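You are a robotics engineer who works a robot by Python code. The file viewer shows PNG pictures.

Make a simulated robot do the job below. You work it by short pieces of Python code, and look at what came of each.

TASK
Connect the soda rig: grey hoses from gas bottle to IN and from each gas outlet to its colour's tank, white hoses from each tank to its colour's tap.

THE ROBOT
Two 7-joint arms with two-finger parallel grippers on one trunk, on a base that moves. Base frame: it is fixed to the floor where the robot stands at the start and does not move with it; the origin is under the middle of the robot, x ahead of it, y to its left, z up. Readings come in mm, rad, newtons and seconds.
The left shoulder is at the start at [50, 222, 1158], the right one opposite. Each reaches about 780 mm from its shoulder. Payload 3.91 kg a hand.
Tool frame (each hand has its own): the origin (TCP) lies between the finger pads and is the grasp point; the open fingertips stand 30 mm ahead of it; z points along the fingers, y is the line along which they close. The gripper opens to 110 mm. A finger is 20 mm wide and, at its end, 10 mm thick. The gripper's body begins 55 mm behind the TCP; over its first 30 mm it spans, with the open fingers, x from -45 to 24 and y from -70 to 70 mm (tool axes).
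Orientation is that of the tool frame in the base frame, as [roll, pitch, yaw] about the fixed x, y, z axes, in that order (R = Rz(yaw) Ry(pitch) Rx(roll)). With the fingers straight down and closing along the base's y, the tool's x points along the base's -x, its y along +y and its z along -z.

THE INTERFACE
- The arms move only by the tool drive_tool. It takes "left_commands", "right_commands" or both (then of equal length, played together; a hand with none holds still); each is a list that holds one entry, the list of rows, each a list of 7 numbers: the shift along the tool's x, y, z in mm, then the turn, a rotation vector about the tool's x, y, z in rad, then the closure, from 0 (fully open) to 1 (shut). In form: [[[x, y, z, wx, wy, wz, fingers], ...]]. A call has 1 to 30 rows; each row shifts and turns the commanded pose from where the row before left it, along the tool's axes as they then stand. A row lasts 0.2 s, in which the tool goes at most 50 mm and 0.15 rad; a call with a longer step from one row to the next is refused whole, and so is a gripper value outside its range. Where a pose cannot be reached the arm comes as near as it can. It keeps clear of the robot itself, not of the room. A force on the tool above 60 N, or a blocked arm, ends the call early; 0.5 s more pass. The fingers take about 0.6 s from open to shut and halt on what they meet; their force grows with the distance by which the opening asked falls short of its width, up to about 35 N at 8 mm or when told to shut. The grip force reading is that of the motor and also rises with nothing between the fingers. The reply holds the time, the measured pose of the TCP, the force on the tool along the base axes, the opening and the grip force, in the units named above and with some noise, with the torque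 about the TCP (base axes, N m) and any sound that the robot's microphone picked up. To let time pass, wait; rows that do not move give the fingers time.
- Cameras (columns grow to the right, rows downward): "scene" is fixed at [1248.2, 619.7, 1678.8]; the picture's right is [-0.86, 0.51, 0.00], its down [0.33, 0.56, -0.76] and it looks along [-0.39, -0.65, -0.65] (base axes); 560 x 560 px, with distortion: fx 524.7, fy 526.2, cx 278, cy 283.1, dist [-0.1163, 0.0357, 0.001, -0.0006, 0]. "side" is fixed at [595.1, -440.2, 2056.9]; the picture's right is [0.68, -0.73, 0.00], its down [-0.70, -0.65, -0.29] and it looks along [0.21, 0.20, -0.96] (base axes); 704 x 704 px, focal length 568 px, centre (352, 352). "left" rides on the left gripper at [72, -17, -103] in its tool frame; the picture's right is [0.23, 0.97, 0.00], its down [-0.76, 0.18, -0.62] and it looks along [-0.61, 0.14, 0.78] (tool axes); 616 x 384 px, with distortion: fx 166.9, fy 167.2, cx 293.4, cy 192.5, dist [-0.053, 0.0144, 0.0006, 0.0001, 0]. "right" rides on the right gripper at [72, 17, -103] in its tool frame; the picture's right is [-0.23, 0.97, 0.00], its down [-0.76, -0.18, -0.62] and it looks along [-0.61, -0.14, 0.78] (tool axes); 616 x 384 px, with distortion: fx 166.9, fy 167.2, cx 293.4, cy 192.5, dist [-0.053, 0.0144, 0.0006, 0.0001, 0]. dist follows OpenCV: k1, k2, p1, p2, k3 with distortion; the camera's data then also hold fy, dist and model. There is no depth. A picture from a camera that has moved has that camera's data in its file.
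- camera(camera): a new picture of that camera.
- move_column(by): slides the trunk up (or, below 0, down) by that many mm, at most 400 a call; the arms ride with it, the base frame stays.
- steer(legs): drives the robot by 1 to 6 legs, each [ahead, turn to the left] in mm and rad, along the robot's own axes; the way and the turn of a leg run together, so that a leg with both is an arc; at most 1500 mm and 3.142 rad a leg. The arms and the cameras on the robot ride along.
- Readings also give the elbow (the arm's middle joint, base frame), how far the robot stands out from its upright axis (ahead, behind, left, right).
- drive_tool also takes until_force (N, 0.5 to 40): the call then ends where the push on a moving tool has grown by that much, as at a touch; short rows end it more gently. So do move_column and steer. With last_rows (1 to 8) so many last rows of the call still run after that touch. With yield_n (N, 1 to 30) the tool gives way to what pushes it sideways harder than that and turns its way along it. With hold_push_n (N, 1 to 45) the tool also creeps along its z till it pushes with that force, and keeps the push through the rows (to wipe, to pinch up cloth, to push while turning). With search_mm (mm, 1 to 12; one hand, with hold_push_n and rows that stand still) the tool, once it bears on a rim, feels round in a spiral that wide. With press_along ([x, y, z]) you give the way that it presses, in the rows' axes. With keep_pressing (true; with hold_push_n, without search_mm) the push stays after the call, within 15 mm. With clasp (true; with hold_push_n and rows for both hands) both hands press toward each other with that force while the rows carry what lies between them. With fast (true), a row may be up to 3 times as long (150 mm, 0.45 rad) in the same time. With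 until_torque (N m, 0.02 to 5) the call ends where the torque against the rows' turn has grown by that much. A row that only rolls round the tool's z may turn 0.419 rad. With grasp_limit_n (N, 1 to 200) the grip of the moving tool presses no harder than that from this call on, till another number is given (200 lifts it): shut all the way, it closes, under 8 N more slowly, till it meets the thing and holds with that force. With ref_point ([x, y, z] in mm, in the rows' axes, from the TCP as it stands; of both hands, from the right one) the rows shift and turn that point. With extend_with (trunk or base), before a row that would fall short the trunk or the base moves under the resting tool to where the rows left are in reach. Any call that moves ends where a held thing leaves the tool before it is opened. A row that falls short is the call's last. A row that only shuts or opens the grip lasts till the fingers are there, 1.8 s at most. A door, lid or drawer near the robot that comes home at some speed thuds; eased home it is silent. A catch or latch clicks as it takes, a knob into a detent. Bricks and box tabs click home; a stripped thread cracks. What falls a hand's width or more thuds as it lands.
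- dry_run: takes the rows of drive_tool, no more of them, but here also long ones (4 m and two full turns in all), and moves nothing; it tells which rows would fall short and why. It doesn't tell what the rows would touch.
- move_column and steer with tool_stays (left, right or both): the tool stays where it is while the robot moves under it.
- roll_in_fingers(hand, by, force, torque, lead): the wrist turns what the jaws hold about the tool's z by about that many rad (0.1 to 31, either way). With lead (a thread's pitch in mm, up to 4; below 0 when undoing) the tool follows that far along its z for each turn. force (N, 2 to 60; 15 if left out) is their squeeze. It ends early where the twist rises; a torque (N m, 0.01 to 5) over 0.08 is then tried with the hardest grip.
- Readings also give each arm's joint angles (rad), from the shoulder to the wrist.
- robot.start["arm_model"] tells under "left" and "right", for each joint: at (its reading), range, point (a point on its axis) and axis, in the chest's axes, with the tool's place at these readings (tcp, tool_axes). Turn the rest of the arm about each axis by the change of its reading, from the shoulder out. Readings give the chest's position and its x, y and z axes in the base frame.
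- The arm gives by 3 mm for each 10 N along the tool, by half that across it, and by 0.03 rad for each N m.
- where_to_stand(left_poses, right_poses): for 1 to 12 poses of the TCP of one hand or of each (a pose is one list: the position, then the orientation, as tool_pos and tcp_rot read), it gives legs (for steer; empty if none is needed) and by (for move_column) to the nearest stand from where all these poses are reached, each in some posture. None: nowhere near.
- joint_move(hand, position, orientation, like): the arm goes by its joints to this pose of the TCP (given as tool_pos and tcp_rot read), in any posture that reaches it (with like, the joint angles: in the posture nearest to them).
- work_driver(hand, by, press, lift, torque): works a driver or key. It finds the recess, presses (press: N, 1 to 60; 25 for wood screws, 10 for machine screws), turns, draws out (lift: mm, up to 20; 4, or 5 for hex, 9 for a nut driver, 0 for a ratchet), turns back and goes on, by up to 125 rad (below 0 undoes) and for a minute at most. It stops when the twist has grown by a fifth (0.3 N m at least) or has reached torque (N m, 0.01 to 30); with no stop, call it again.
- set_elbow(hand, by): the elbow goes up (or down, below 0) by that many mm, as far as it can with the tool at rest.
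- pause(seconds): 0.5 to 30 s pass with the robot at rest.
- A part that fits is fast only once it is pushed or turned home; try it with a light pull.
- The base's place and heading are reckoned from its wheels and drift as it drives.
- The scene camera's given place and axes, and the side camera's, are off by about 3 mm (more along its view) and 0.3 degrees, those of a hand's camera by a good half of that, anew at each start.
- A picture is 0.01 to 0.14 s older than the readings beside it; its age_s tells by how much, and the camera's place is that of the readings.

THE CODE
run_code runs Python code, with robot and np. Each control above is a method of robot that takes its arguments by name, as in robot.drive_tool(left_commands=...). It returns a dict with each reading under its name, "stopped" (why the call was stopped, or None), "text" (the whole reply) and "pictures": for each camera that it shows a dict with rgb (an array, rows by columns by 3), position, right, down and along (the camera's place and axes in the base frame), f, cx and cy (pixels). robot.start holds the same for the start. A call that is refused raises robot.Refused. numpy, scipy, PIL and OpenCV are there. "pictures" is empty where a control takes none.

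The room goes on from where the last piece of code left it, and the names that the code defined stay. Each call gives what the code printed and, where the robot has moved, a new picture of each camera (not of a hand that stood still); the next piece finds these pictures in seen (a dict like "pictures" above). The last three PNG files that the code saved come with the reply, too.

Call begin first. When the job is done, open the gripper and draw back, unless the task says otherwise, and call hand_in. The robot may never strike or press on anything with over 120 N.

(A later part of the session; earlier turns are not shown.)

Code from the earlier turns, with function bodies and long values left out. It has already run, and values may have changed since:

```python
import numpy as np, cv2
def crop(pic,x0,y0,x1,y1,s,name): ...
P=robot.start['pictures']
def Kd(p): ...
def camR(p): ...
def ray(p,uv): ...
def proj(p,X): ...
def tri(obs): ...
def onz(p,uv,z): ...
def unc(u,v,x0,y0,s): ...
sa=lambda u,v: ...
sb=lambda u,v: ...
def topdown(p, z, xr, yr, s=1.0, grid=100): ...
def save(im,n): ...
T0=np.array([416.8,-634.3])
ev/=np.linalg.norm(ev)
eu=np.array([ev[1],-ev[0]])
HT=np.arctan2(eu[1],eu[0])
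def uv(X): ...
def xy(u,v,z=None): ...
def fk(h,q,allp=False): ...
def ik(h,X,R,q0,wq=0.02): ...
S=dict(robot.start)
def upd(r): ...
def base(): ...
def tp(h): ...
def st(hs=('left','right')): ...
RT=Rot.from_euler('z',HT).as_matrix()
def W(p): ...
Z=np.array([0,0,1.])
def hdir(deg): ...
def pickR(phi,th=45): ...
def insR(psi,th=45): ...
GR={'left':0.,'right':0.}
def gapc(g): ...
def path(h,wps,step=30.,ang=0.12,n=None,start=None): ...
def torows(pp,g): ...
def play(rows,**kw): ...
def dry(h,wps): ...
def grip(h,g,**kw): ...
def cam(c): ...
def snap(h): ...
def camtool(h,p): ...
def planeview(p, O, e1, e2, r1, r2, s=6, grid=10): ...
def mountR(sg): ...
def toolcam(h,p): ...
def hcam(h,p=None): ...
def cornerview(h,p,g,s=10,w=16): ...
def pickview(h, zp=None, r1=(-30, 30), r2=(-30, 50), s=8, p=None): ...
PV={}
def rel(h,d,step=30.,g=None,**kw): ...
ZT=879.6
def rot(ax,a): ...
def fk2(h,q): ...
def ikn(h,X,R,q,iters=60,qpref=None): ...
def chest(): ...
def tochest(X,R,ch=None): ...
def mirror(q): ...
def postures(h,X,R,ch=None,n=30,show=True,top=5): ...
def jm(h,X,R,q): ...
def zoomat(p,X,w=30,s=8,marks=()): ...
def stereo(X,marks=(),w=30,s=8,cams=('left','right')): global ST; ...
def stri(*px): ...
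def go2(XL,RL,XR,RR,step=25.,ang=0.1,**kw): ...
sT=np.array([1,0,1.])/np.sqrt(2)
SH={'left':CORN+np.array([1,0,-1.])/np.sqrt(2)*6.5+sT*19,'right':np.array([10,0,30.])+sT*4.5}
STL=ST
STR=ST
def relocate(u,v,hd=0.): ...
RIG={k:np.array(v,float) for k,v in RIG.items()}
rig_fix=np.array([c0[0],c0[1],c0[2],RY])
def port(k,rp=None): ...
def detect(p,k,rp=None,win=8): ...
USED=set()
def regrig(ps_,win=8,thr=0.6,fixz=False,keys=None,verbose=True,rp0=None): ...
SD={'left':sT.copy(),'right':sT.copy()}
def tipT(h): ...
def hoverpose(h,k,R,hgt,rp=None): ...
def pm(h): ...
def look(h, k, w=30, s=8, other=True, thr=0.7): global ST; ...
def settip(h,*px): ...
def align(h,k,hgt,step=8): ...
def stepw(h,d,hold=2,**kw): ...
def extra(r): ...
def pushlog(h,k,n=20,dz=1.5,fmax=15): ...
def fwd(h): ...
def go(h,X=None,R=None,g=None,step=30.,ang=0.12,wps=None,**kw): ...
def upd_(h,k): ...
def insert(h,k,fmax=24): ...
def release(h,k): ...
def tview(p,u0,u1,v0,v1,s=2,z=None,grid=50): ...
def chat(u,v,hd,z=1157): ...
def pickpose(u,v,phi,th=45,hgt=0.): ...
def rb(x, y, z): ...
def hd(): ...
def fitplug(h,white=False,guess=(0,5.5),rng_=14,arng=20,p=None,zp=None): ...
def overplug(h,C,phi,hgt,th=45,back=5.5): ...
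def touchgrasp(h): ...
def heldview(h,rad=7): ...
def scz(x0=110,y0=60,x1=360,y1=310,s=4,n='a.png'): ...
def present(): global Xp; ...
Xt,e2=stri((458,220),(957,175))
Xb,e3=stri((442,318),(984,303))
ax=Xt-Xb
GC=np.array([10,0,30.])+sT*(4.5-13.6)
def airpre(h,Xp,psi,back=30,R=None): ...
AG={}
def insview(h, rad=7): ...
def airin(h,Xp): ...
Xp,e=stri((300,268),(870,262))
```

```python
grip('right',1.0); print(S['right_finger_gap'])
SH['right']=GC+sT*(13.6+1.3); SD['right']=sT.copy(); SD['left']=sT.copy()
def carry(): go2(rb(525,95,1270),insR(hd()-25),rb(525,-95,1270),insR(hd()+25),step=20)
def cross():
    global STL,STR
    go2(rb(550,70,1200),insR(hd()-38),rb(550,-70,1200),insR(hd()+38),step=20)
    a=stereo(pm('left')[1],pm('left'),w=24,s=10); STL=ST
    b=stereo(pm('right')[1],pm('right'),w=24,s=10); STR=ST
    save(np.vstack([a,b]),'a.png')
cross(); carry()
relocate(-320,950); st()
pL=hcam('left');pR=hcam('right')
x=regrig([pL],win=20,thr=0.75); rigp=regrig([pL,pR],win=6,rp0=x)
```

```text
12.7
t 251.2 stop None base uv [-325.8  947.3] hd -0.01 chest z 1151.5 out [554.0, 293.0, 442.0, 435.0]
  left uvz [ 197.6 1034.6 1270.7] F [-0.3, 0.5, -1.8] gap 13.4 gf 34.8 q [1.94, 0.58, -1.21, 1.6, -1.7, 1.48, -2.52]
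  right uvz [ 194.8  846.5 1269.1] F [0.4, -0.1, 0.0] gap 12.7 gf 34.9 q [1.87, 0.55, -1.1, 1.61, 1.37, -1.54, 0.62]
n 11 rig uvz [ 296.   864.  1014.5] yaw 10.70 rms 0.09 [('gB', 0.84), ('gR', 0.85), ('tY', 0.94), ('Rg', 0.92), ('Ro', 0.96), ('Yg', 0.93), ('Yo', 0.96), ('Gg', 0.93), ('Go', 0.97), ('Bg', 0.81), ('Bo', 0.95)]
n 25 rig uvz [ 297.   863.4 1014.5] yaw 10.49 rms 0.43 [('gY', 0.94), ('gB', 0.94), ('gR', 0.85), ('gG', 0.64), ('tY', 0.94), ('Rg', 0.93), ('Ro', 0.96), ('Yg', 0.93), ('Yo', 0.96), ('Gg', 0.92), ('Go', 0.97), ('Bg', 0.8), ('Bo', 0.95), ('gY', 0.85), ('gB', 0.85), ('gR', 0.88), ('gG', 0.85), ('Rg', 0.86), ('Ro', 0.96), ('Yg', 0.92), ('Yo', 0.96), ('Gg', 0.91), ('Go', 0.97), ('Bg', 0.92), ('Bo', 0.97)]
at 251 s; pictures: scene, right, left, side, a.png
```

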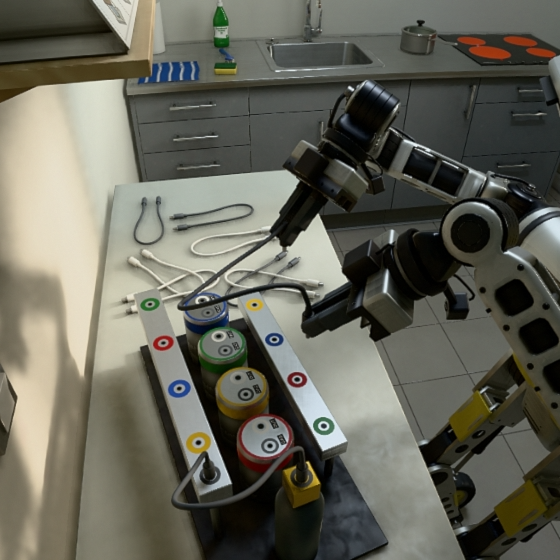

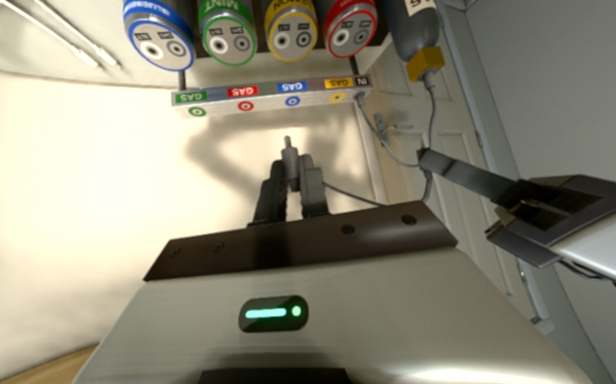

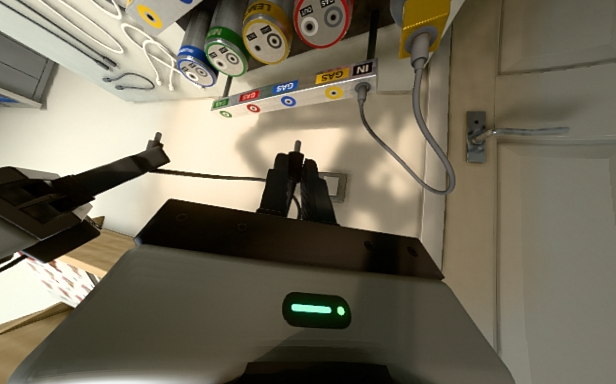

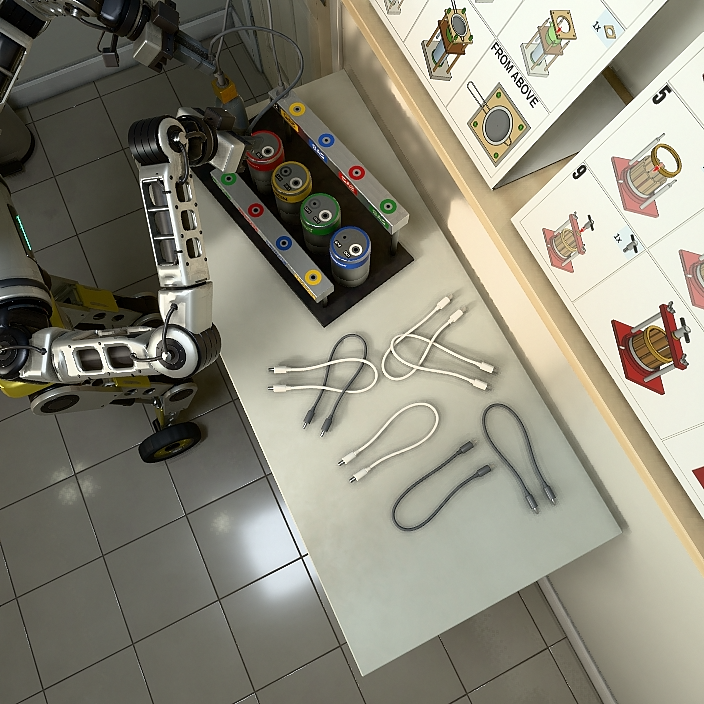

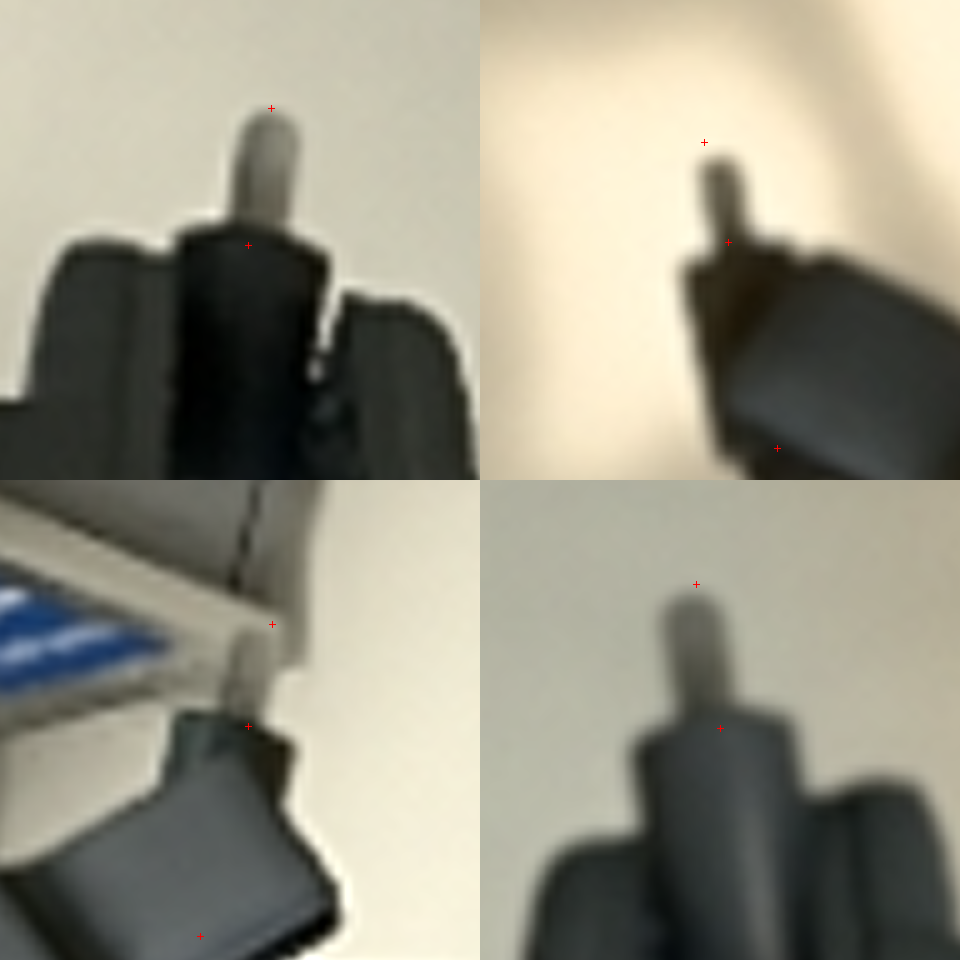

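```python
FIXRIG={}
for c in ('side','scene'):
    u_=set(USED); USED.clear(); FIXRIG[c]=regrig([P[c]],win=6,rp0=rig_fix,verbose=False); USED.update(u_)
RIGUV=uv(FIXRIG['side'][:2]); RIGYAW=FIXRIG['side'][3]-HT
def setframe():
    global T0,HT,eu,ev,RT
    HT=rigp[3]-RIGYAW; eu=np.array([np.cos(HT),np.sin(HT)]); ev=np.array([-eu[1],eu[0]]); T0=rigp[:2]-RIGUV[0]*eu-RIGUV[1]*ev
    RT=rot([0,0,1],HT)
def fcam(c,n=1):
    q=dict(cam(c))
    if n>1: q['rgb']=np.mean([q['rgb'].astype(float)]+[cam(c)['rgb'].astype(float) for i in range(n-1)],0).astype(np.uint8)
    y=FIXRIG[c]; Rd=rot([0,0,1],rigp[3]-y[3]); q['position']=np.r_[rigp[:2],y[2]]+Rd@(q['position']-y[:3])
    for a in('right','down','along'): q[a]=Rd@q[a]
    return q
def register(win=20):
    global rigp
    pL=hcam('left');pR=hcam('right')
    x=regrig([pL,pR],win=win,thr=0.78,verbose=False); x=regrig([pL,pR],win=6,rp0=x,thr=0.7,verbose=False)
    print('rig moved in odometry by',uv(x[:2])-RIGUV,np.degrees(x[3]-rigp[3]).round(1),'z',x[2].round(1)); rigp=x; setframe(); print('base',uv(base()[:2]),round(hd(),1))
register(6)
R=insR(8); XL=hoverpose('left','gY',R,12)
go2(XL+Z*70,R,W([215,850,1160]),insR(45),step=20)
go('left',XL+Z*18,R,step=15); a=look('left','gY'); align('left','gY',8)
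save(look('left','gY',w=24,s=12),'a.png'); st()
```

```text
rig moved in odometry by [ -5.3 -24.1] -0.0 z 1014.6
base [-323.3  947. ] 1.7
tip-port fwd 0.6 left -2.0 up 29.9  rig [ 300.9  887.7 1013.6]
tip-port fwd -0.2 left 0.2 up 6.8  rig [ 300.8  887.4 1014.5]
t 256.0 stop None base uv [-323.3  947. ] hd 0.029 chest z 1157.3 out [696.0, 293.0, 350.0, 480.0]
  left uvz [ 340.9 1052.4 1107.1] F [-0.1, 0.2, -0.8] gap 13.4 gf 34.9 q [1.72, 0.28, -1.52, 1.16, -2.15, 1.28, -2.08]
  right uvz [ 213.4  849.1 1161.9] F [-0.4, -1.1, -0.4] gap 12.7 gf 34.8 q [1.55, 0.73, -1.08, 1.73, 1.45, -1.28, 0.24]
at 256 s; pictures: scene, right, left, side, a.png
```

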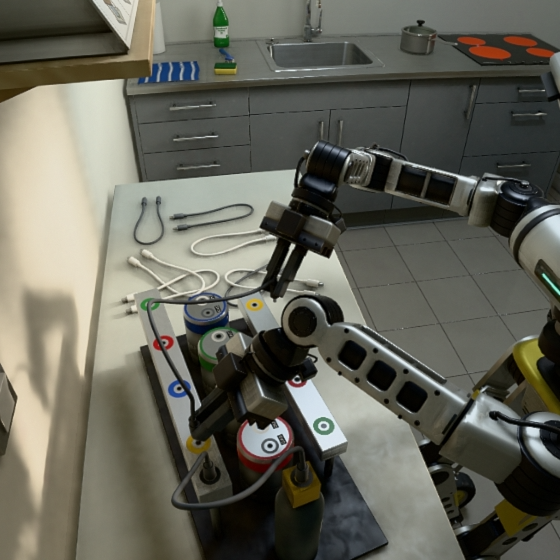

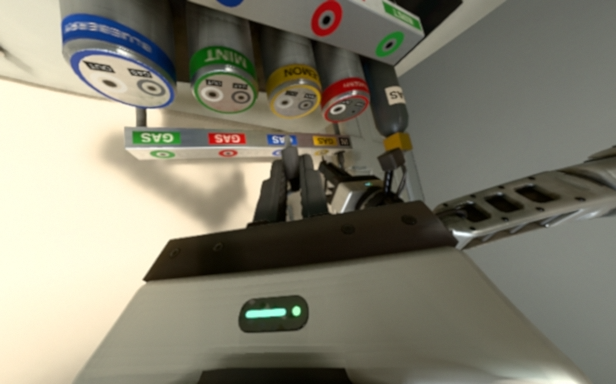

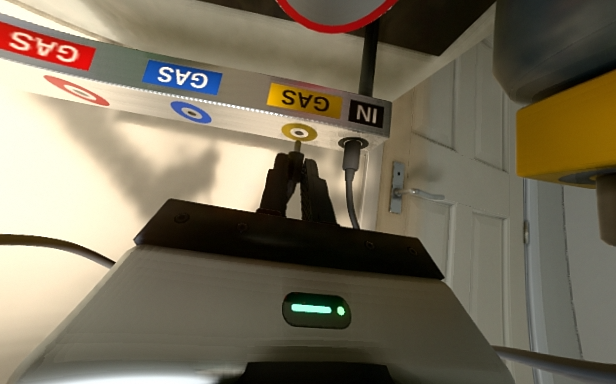

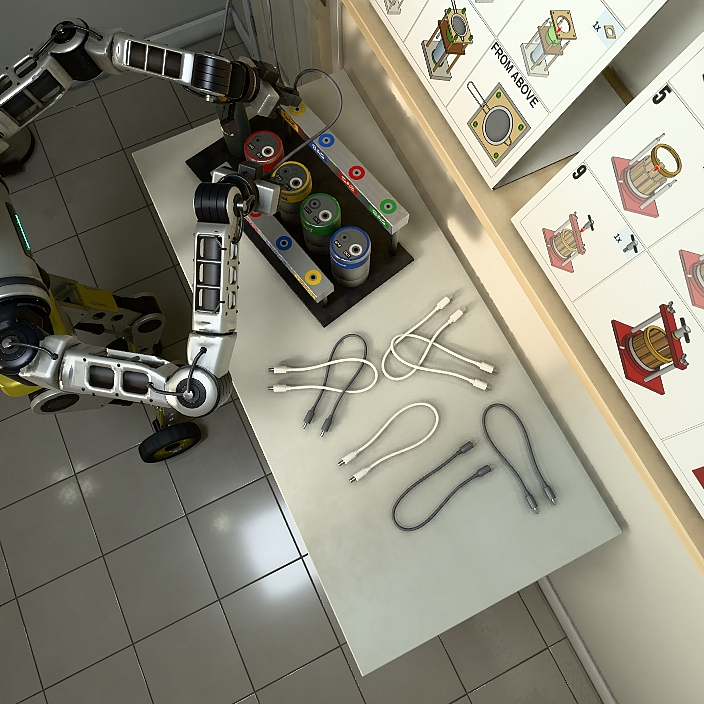

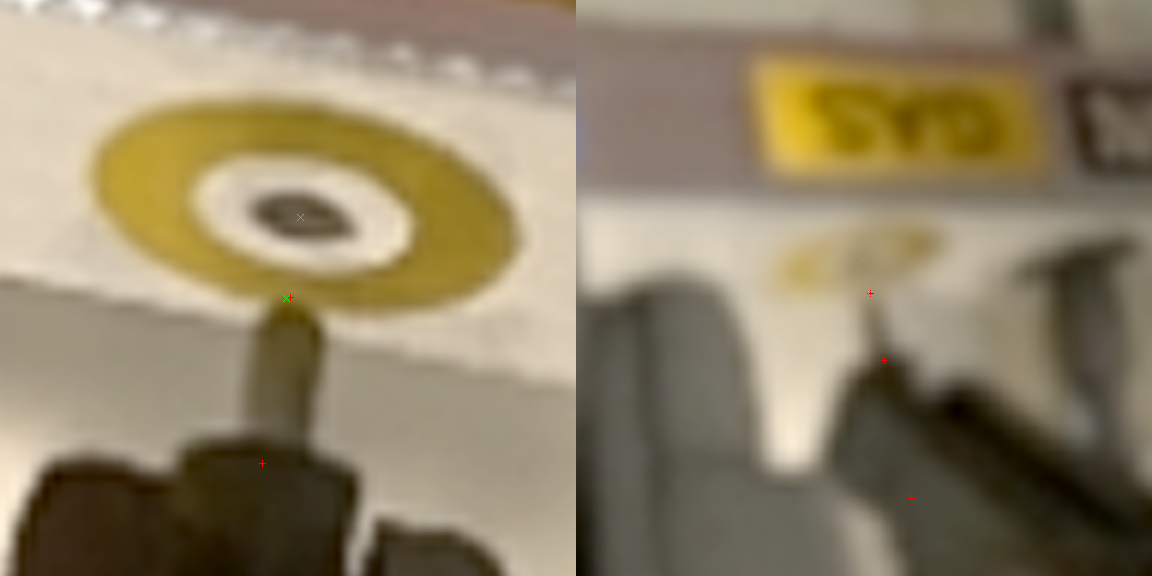

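```python
def approach(h,k,psi,via=70,oth=None,w=24,s=12):
    R=insR(psi); X=hoverpose(h,k,R,12)
    if oth is None: go(h,X+Z*via,R,step=20)
    elif h=='left': go2(X+Z*via,R,*oth,step=20)
    else: go2(*oth,X+Z*via,R,step=20)
    go(h,X+Z*18,R,step=15); look(h,k,other=False); align(h,k,8)
    save(look(h,k,w=w,s=s),'a.png'); st()
if insert('left','gY'):
    release('left','gY')
    go('left',W([230,1100,1230]),insR(-15),step=20)
    approach('right','Yg',25,oth=(W([215,1110,1200]),insR(-45)))
```

```text
3:-1 2:-1 -1:0 -2:-0 -3:2 -4:3 -5:4 -7:3 -7:5 -8:6 -8:8 -7:9 -8:10 -9:11 -10:13 -12:9['heard: snap'] -13:10 -13:13 -13:16
pull -13:9 -13:8 -13:5 -13:2 -12:1 -12:-1 -12:-3 -12:-4 HOLDS
F [-0.2, -0.3, -0.2]
tip-port fwd 1.8 left 0.5 up 28.6  rig [ 300.3  887.3 1016.7]
tip-port fwd 0.7 left -0.8 up 7.3  rig [ 300.   887.  1015.4]
t 285.0 stop None base uv [-323.3  947. ] hd 0.029 chest z 1152.3 out [627.0, 293.0, 489.0, 379.0]
  left uvz [ 216.8 1109.5 1206.1] F [0.1, -0.5, 0.1] gap 30.1 gf 0.1 q [1.7, 0.77, -1.11, 1.6, -1.56, 1.34, -3.01]
  right uvz [ 272.9  947.3 1070.3] F [-0.1, 0.0, 0.1] gap 12.7 gf 35.7 q [1.53, 0.38, -1.34, 1.52, 0.99, -1.19, 0.77]
at 285 s; pictures: scene, right, left, side, a.png
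```

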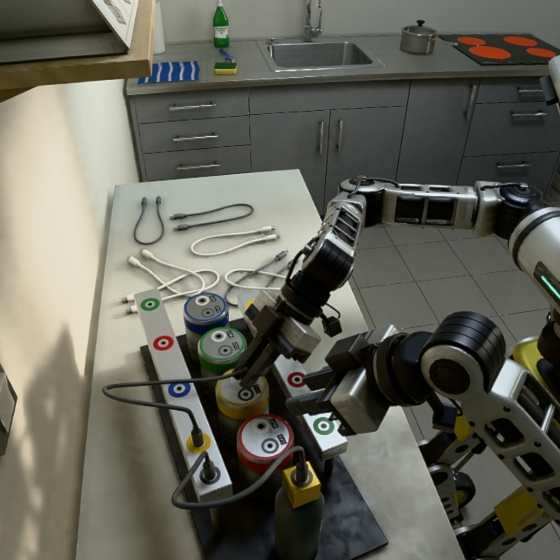

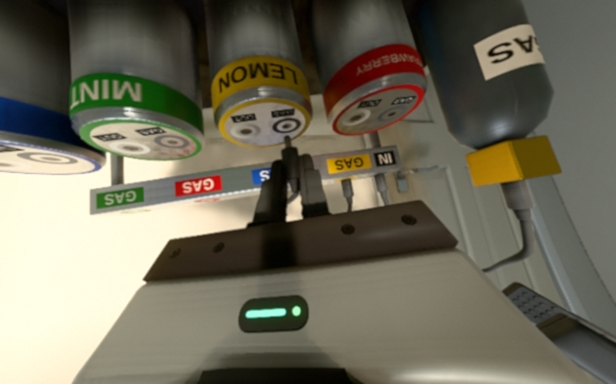

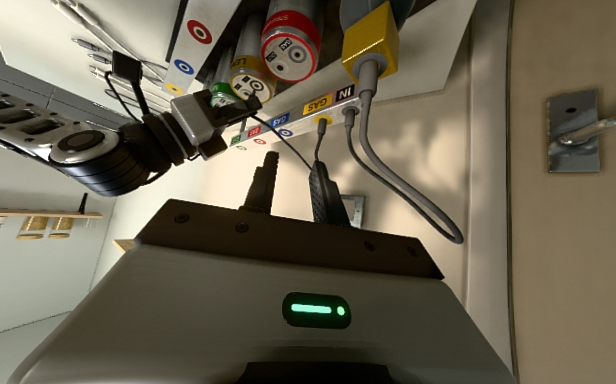

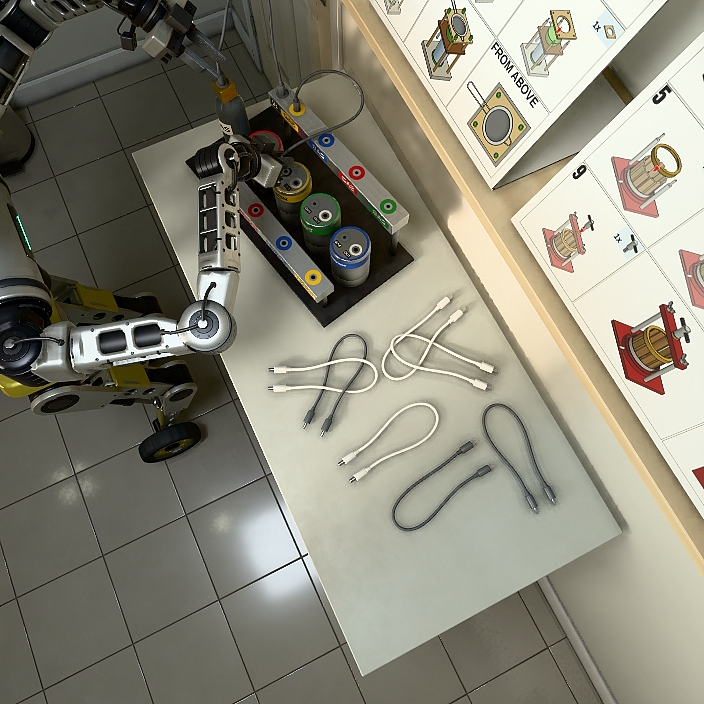

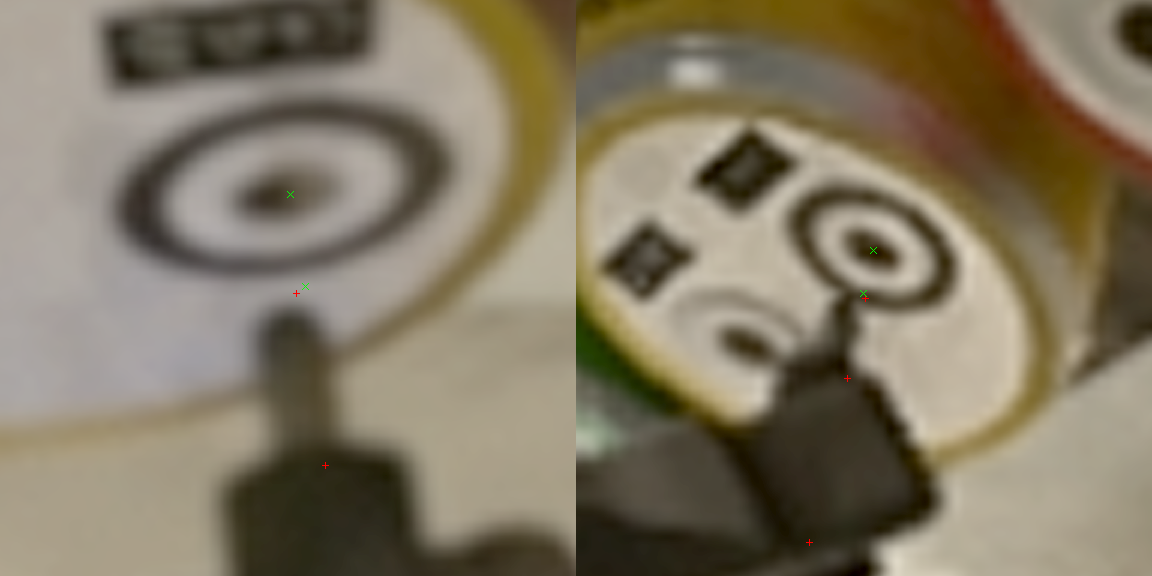

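```python
SH['right']=SH['right']+settip('right',(290,304),(849,294))
align('right','Yg',5); a=look('right','Yg',w=20,s=12)
align('right','Yg',3.5,step=3)
if insert('right','Yg'):
    b=look('right','Yg',w=20,s=12); release('right','Yg'); a=np.vstack([a,b])
save(a,'a.png')
```

```text
tip shift: along -1.4 lateral 0.0 depth 2.3 [0.6 0.6]
tip-port fwd -0.9 left -0.0 up 5.1  rig [ 300.2  886.  1015.5]
3:0 1:1 -1:0 -2:-1 -3:1 -4:3 -5:3 -5:4 -7:5 -7:6 -8:7 -9:9 -9:9 -9:12 -10:12 -15:10['heard: snap'] -15:11 -15:12 -15:17
pull -15:10 -15:4 -15:2 -14:0 -14:-2 -14:-8 HOLDS
tip-port fwd 0.2 left 0.4 up -14.5  rig [ 299.7  887.3 1015.9]
F [0.3, 0.3, -0.9]
at 307 s; pictures: scene, right, side, a.png
```

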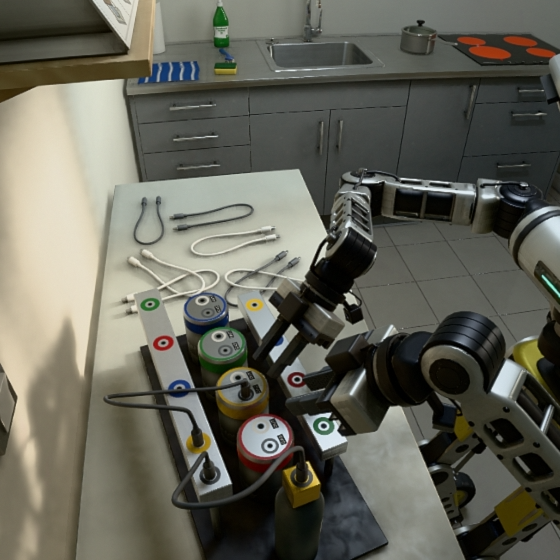

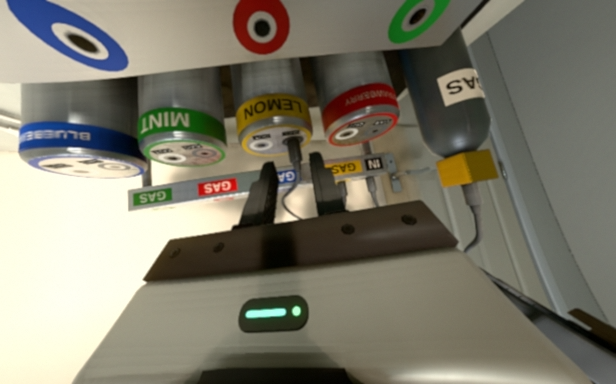

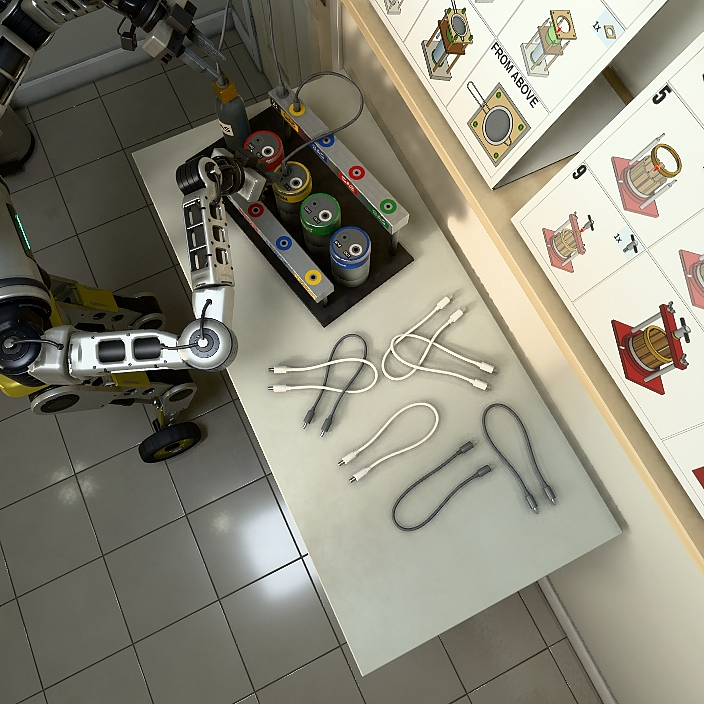

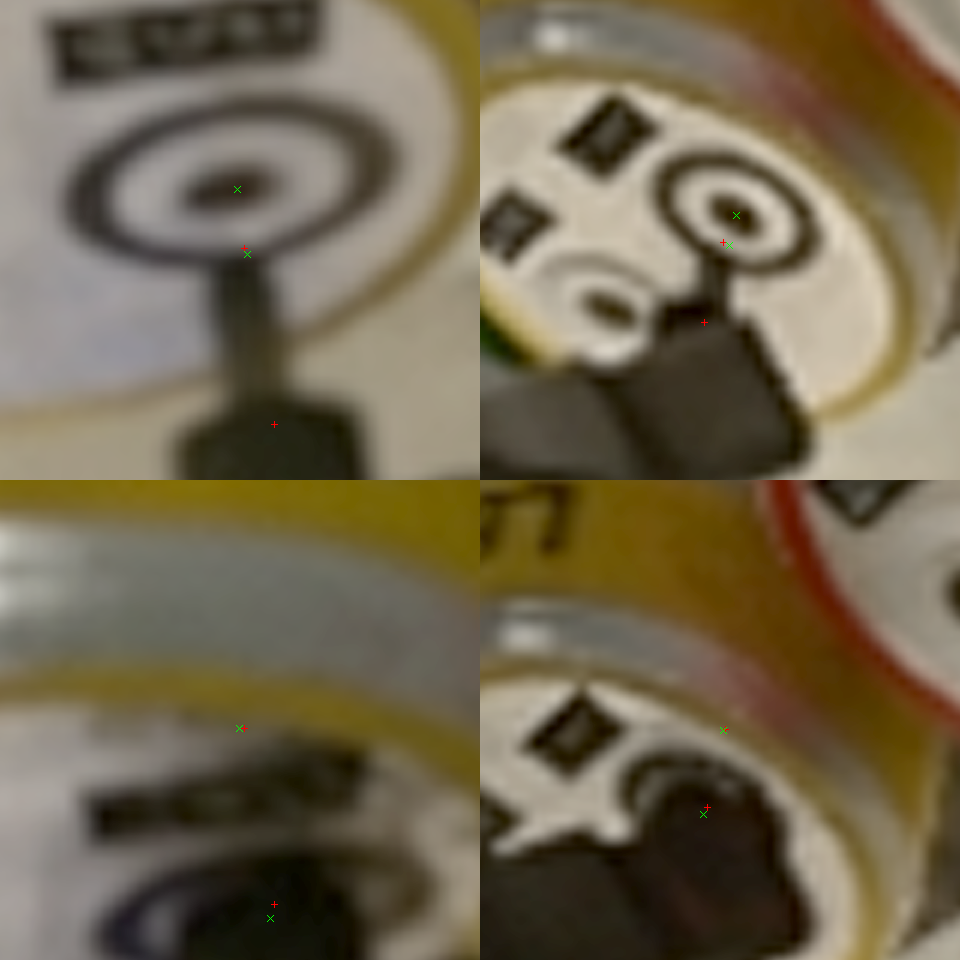

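```python
for c,b in zip('RYGB',(150,50,-50,-150)): RIG[c+'g']=np.array((0,b+18.,0)); RIG[c+'o']=np.array((0,b-18.,0))
def home(): go2(rb(500,140,1250),insR(hd()-15),rb(500,-140,1250),insR(hd()+15),step=25)
rel('right',Z*60); rel('left',Z*30); home(); st()
pd=fcam('side',3)
save(tview(pd,30,560,20,660,1.6),'a.png')
ps=fcam('scene'); 
print(uv(tri([(pd,(327,131)),(ps,(180,392))])[0]),uv(port('gB')))
crop(pd,250,50,420,280,4,'b.png')
```

```text
NOTE left ['left hand out of reach, approached as far as the arm can: row 1 (row 1: joint 7 at its end (1 is at the shoulder); short by 17.0 mm and 0.0 rad)']
SHORT left [  2.5   0.1 -17.2]
t 310.3 stop None base uv [-323.3  947. ] hd 0.029 chest z 1158.1 out [532.0, 293.0, 473.0, 467.0]
  left uvz [ 171.9 1100.9 1250.6] F [0.6, -0.1, -0.3] gap 30.1 gf 0.1 q [1.84, 0.71, -1.12, 1.81, -1.81, 1.61, -2.33]
  right uvz [ 179.3  823.8 1247.5] F [0.6, -0.4, -0.5] gap 29.7 gf 0.1 q [1.82, 0.68, -1.09, 1.81, 1.31, -1.62, 0.81]
[ 389.5  971.2 1066.9] [ 386.1  957.7 1054.6]
at 310 s; pictures: scene, right, left, side, a.png, b.png
```

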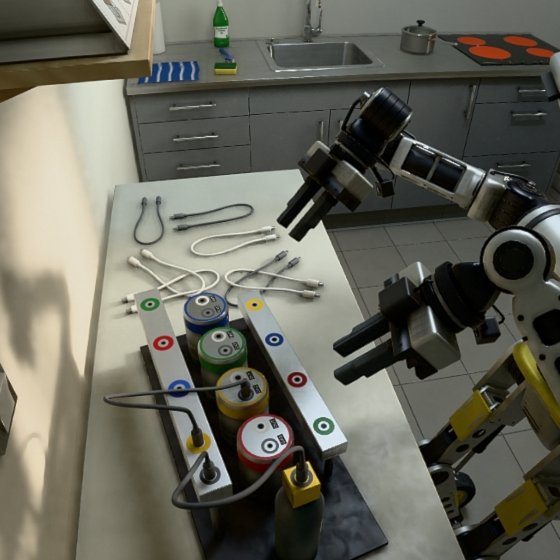

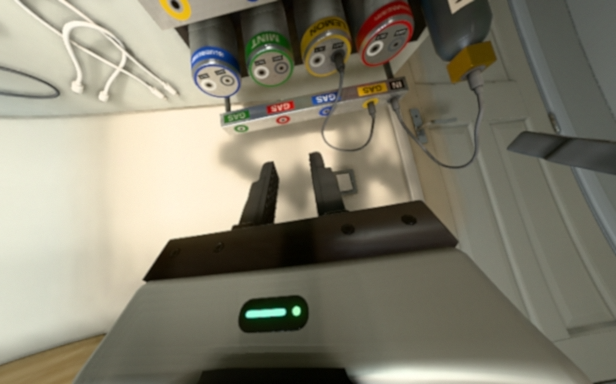

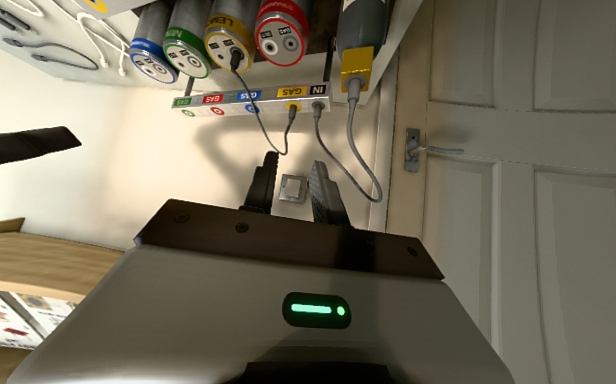

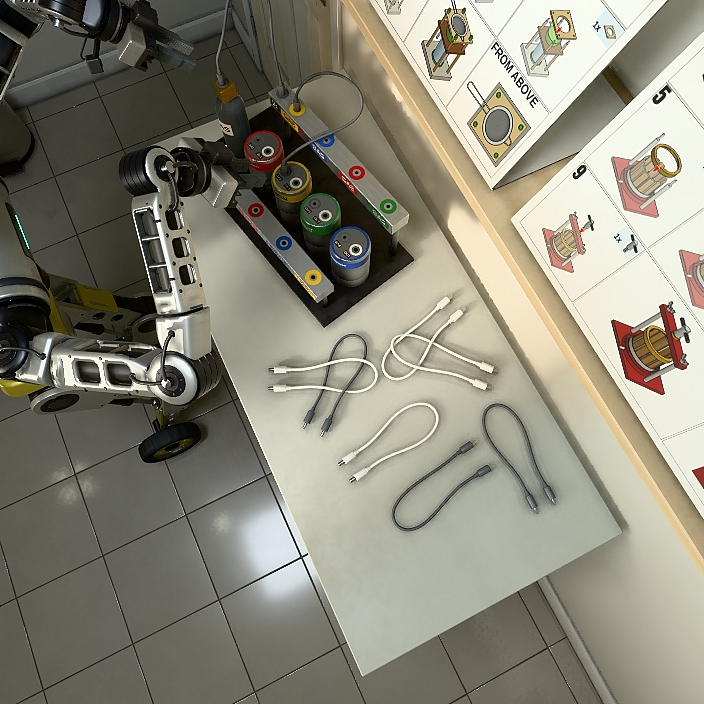

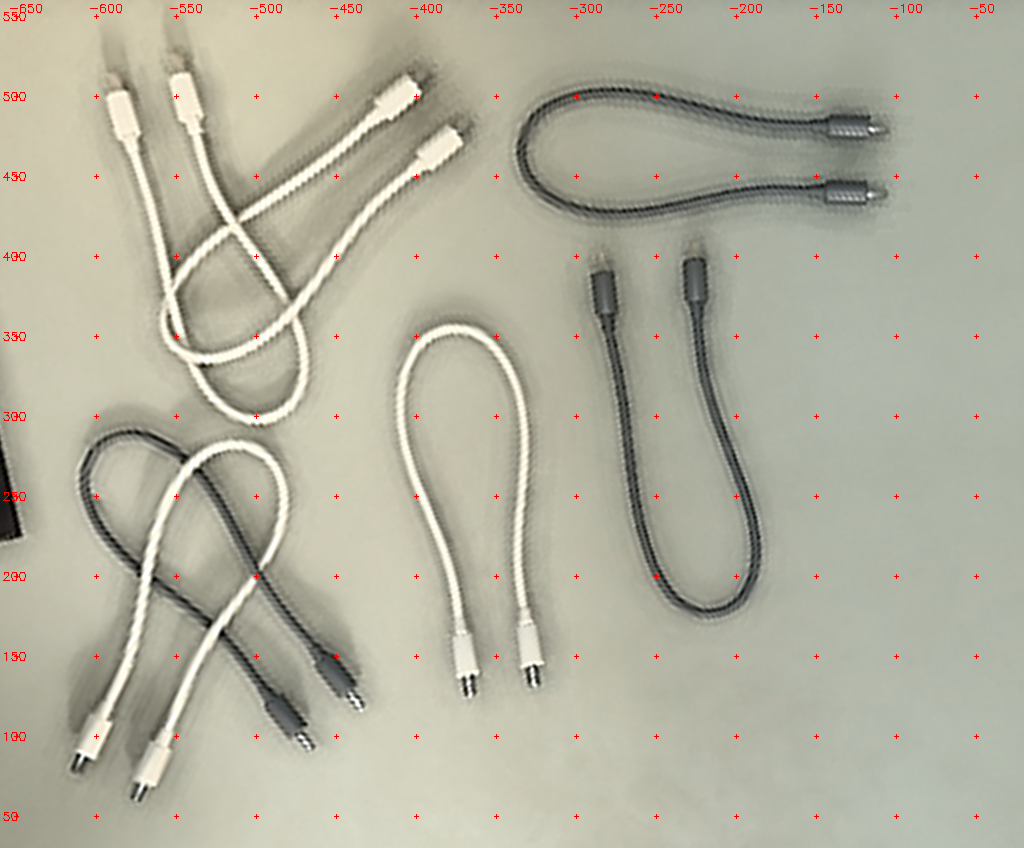

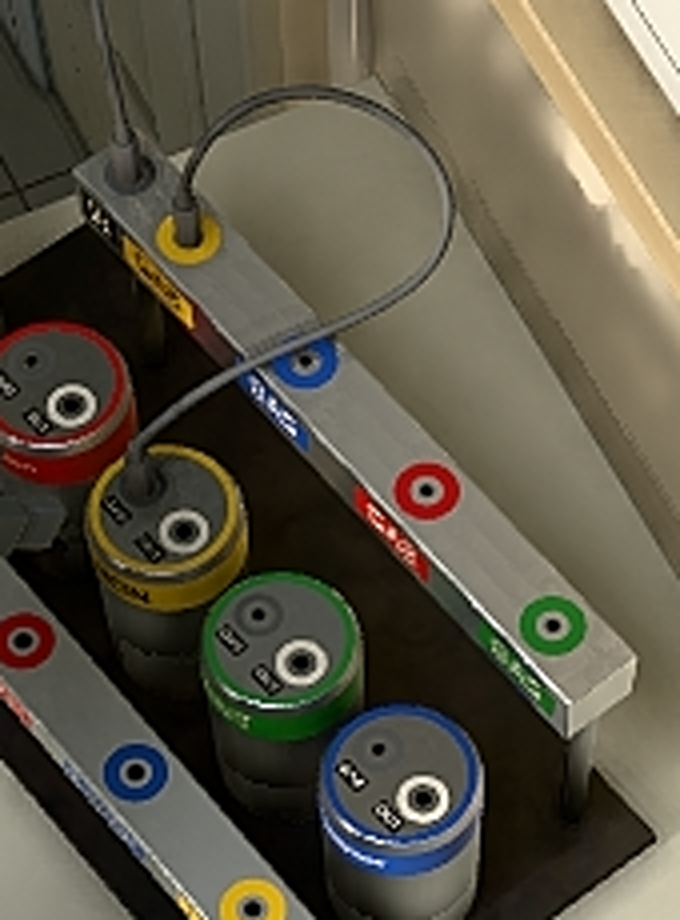

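```python
relocate(-320,380); 
def goq(h,X,R,qlike,step=25.,ang=0.1,g=None,lift=0):
    if g is not None: GR[h]=g
    Xc,Rc=tochest(X,R); q1,e=ikn(h,Xc,Rc,np.array(qlike,float)); q0=np.array(S[h+'_joint angles'])
    assert e<3,('ik',e)
    X0,R0=tp(h); C=chest()[1]; wps=[]
    for t in np.linspace(0,1,9)[1:-1]: wps.append((X0+(X-X0)*t+Z*lift*np.sin(np.pi*t),C@fk2(h,q0+(q1-q0)*t)[1]))
    return go(h,wps=wps+[(X,R)],step=step,ang=ang)
o=postures('left',rb(520,200,1180),insR(hd()-15),top=3)
jm('left',rb(520,200,1180),insR(hd()-15),[1.7,0.8,-1.2,1.9,1.3,-1.35,0.7]); st()
X,R=pickpose(386,226,3,hgt=35)
o=postures('right',X,R,top=4)
```

```text
marg 0.62 [1.89, 0.94, -1.43, 1.9, 1.36, -1.29, 0.74] elbow [ -90.8  838.6 1220.8]
  marg 0.62 [1.73, 0.92, -1.22, 1.9, 1.3, -1.39, 0.72] elbow [ -78.8  834.4 1195. ]
  marg 0.40 [1.44, 0.81, -0.84, 1.9, 1.15, -1.61, 0.64] elbow [ -54.2  813.2 1142.2]
t 325.9 stop None base uv [-326.5  386.1] hd -0.013 chest z 1158.4 out [552.0, 293.0, 517.0, 467.0]
  left uvz [ 196.3  580.  1179.1] F [-0.3, 0.2, -0.4] gap 30.1 gf 0.1 q [1.78, 0.93, -1.3, 1.9, 1.32, -1.36, 0.74]
  right uvz [ 172.4  248.8 1249. ] F [0.1, 0.1, 0.0] gap 29.7 gf 0.1 q [1.82, 0.68, -1.09, 1.81, 1.31, -1.62, 0.81]
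  marg 0.61 [1.26, 0.42, -1.28, 1.11, 0.75, -0.96, -2.39] elbow [  -9.8   60.6 1079.4]
  marg 0.51 [1.15, 0.37, -1.06, 1.11, 0.63, -1.03, -2.5] elbow [ -15.    71.1 1052.9]
  marg 0.42 [1.08, 0.33, -0.9, 1.11, 0.53, -1.07, -2.58] elbow [ -19.    82.3 1035.1]
  marg 0.30 [0.99, 0.24, -0.68, 1.11, 0.4, -1.13, -2.7] elbow [ -24.8  103.8 1012.3]
at 326 s; pictures: scene, right, left, side
```

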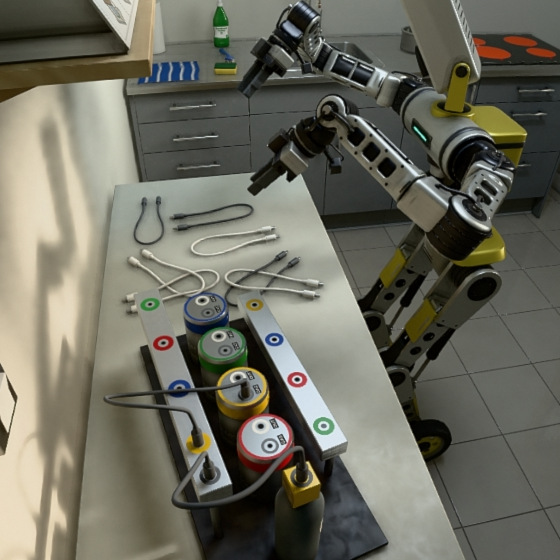

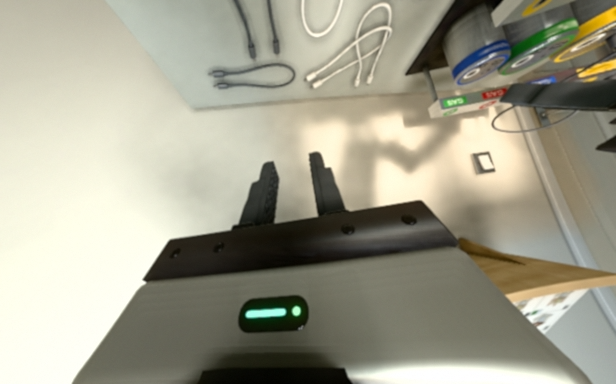

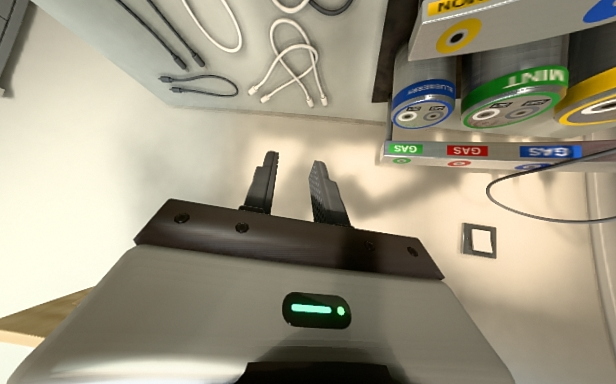

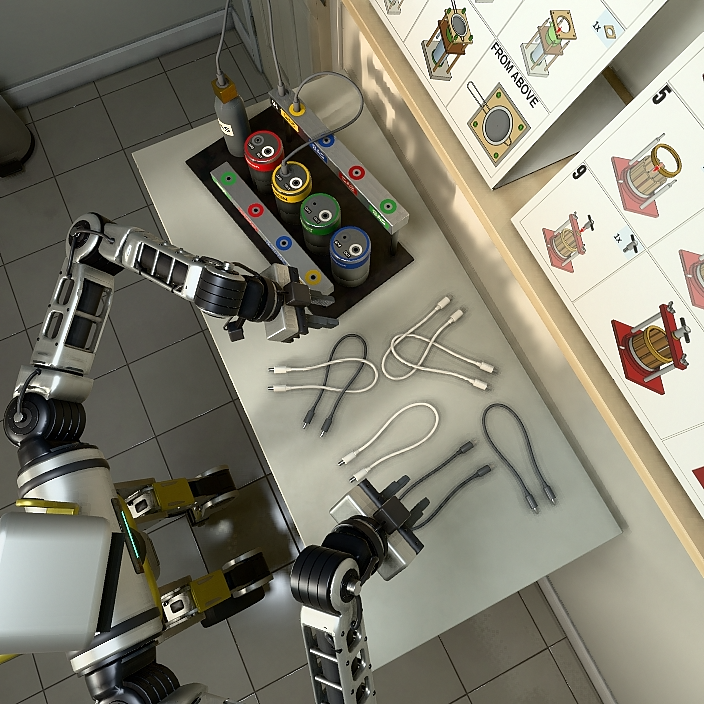

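```python
X,R=pickpose(378,283,7,hgt=25)
goq('right',X+Z*130,R,[1.4,0.4,-1.3,1.1,0.8,-1.0,-2.2],g=gapc(34)); go('right',X,R,step=20); st(['right'])
save(pickview('right',r1=(-40,40),r2=(-35,50),s=6),'a.png')
```

```text
t 335.1 stop None base uv [-326.5  386. ] hd -0.013 chest z 1159.7 out [715.0, 293.0, 517.0, 370.0]
  right uvz [358.  279.8 934. ] F [-0.7, 0.4, -0.1] gap 33.9 gf 0.1 q [1.46, 0.34, -1.71, 1.11, 0.92, -0.81, -2.18]
at 335 s; pictures: scene, right, side, a.png
```

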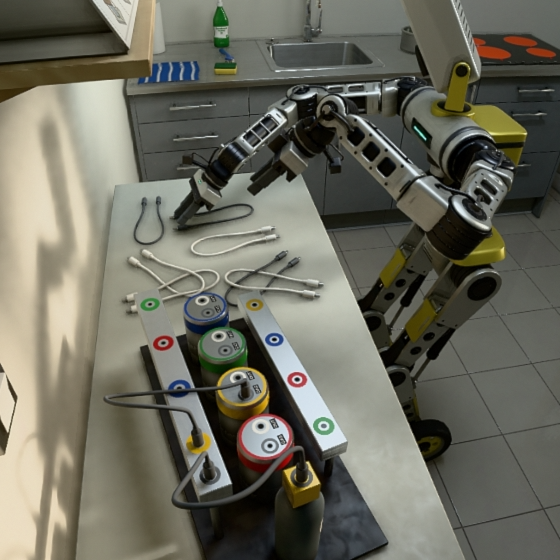

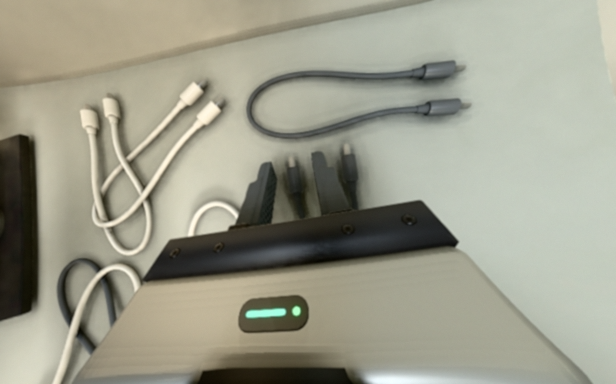

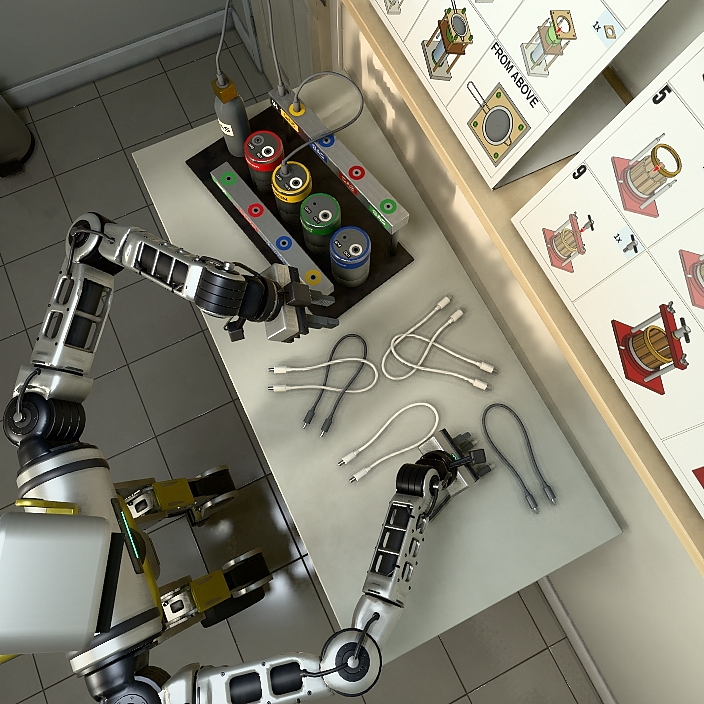

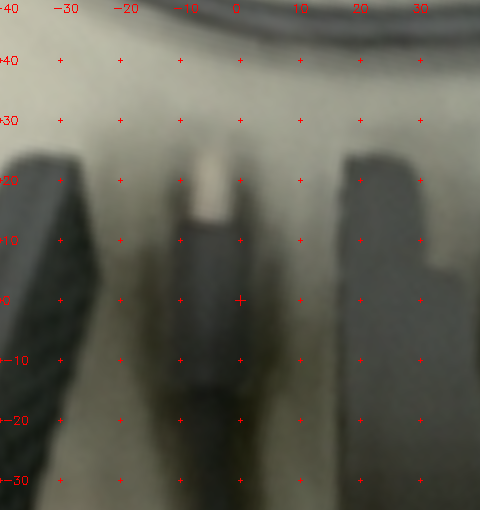

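```python
def pickfix(h,lat,sh,dang=0.,want=20.5,rad=7):
    # lat, sh: the shoulder's place read in pickview; dang: plug's turn to the left (deg)
    O,e1,sd=PV[h]; Sh=O+e1*lat+sd*sh; phi=np.degrees(np.arctan2(sd[1],sd[0])-HT)+dang
    overplug(h,Sh,phi,12,back=want); overplug(h,Sh,phi,6,back=want)
    a=pickview(h,zp=ZT+rad,r1=(-25,25),r2=(-20,40))
    touchgrasp(h); rel(h,Z*30,step=10)
    save(np.hstack([a,heldview(h,rad)]),'a.png')
pickfix('right',-5,13)
```

```text
touch corner z 879.4 [0.4, 0.0, 0.3]
gap 13.6 [-0.5, 0.6, 0.3]
at 342 s; pictures: scene, right, side, a.png
```

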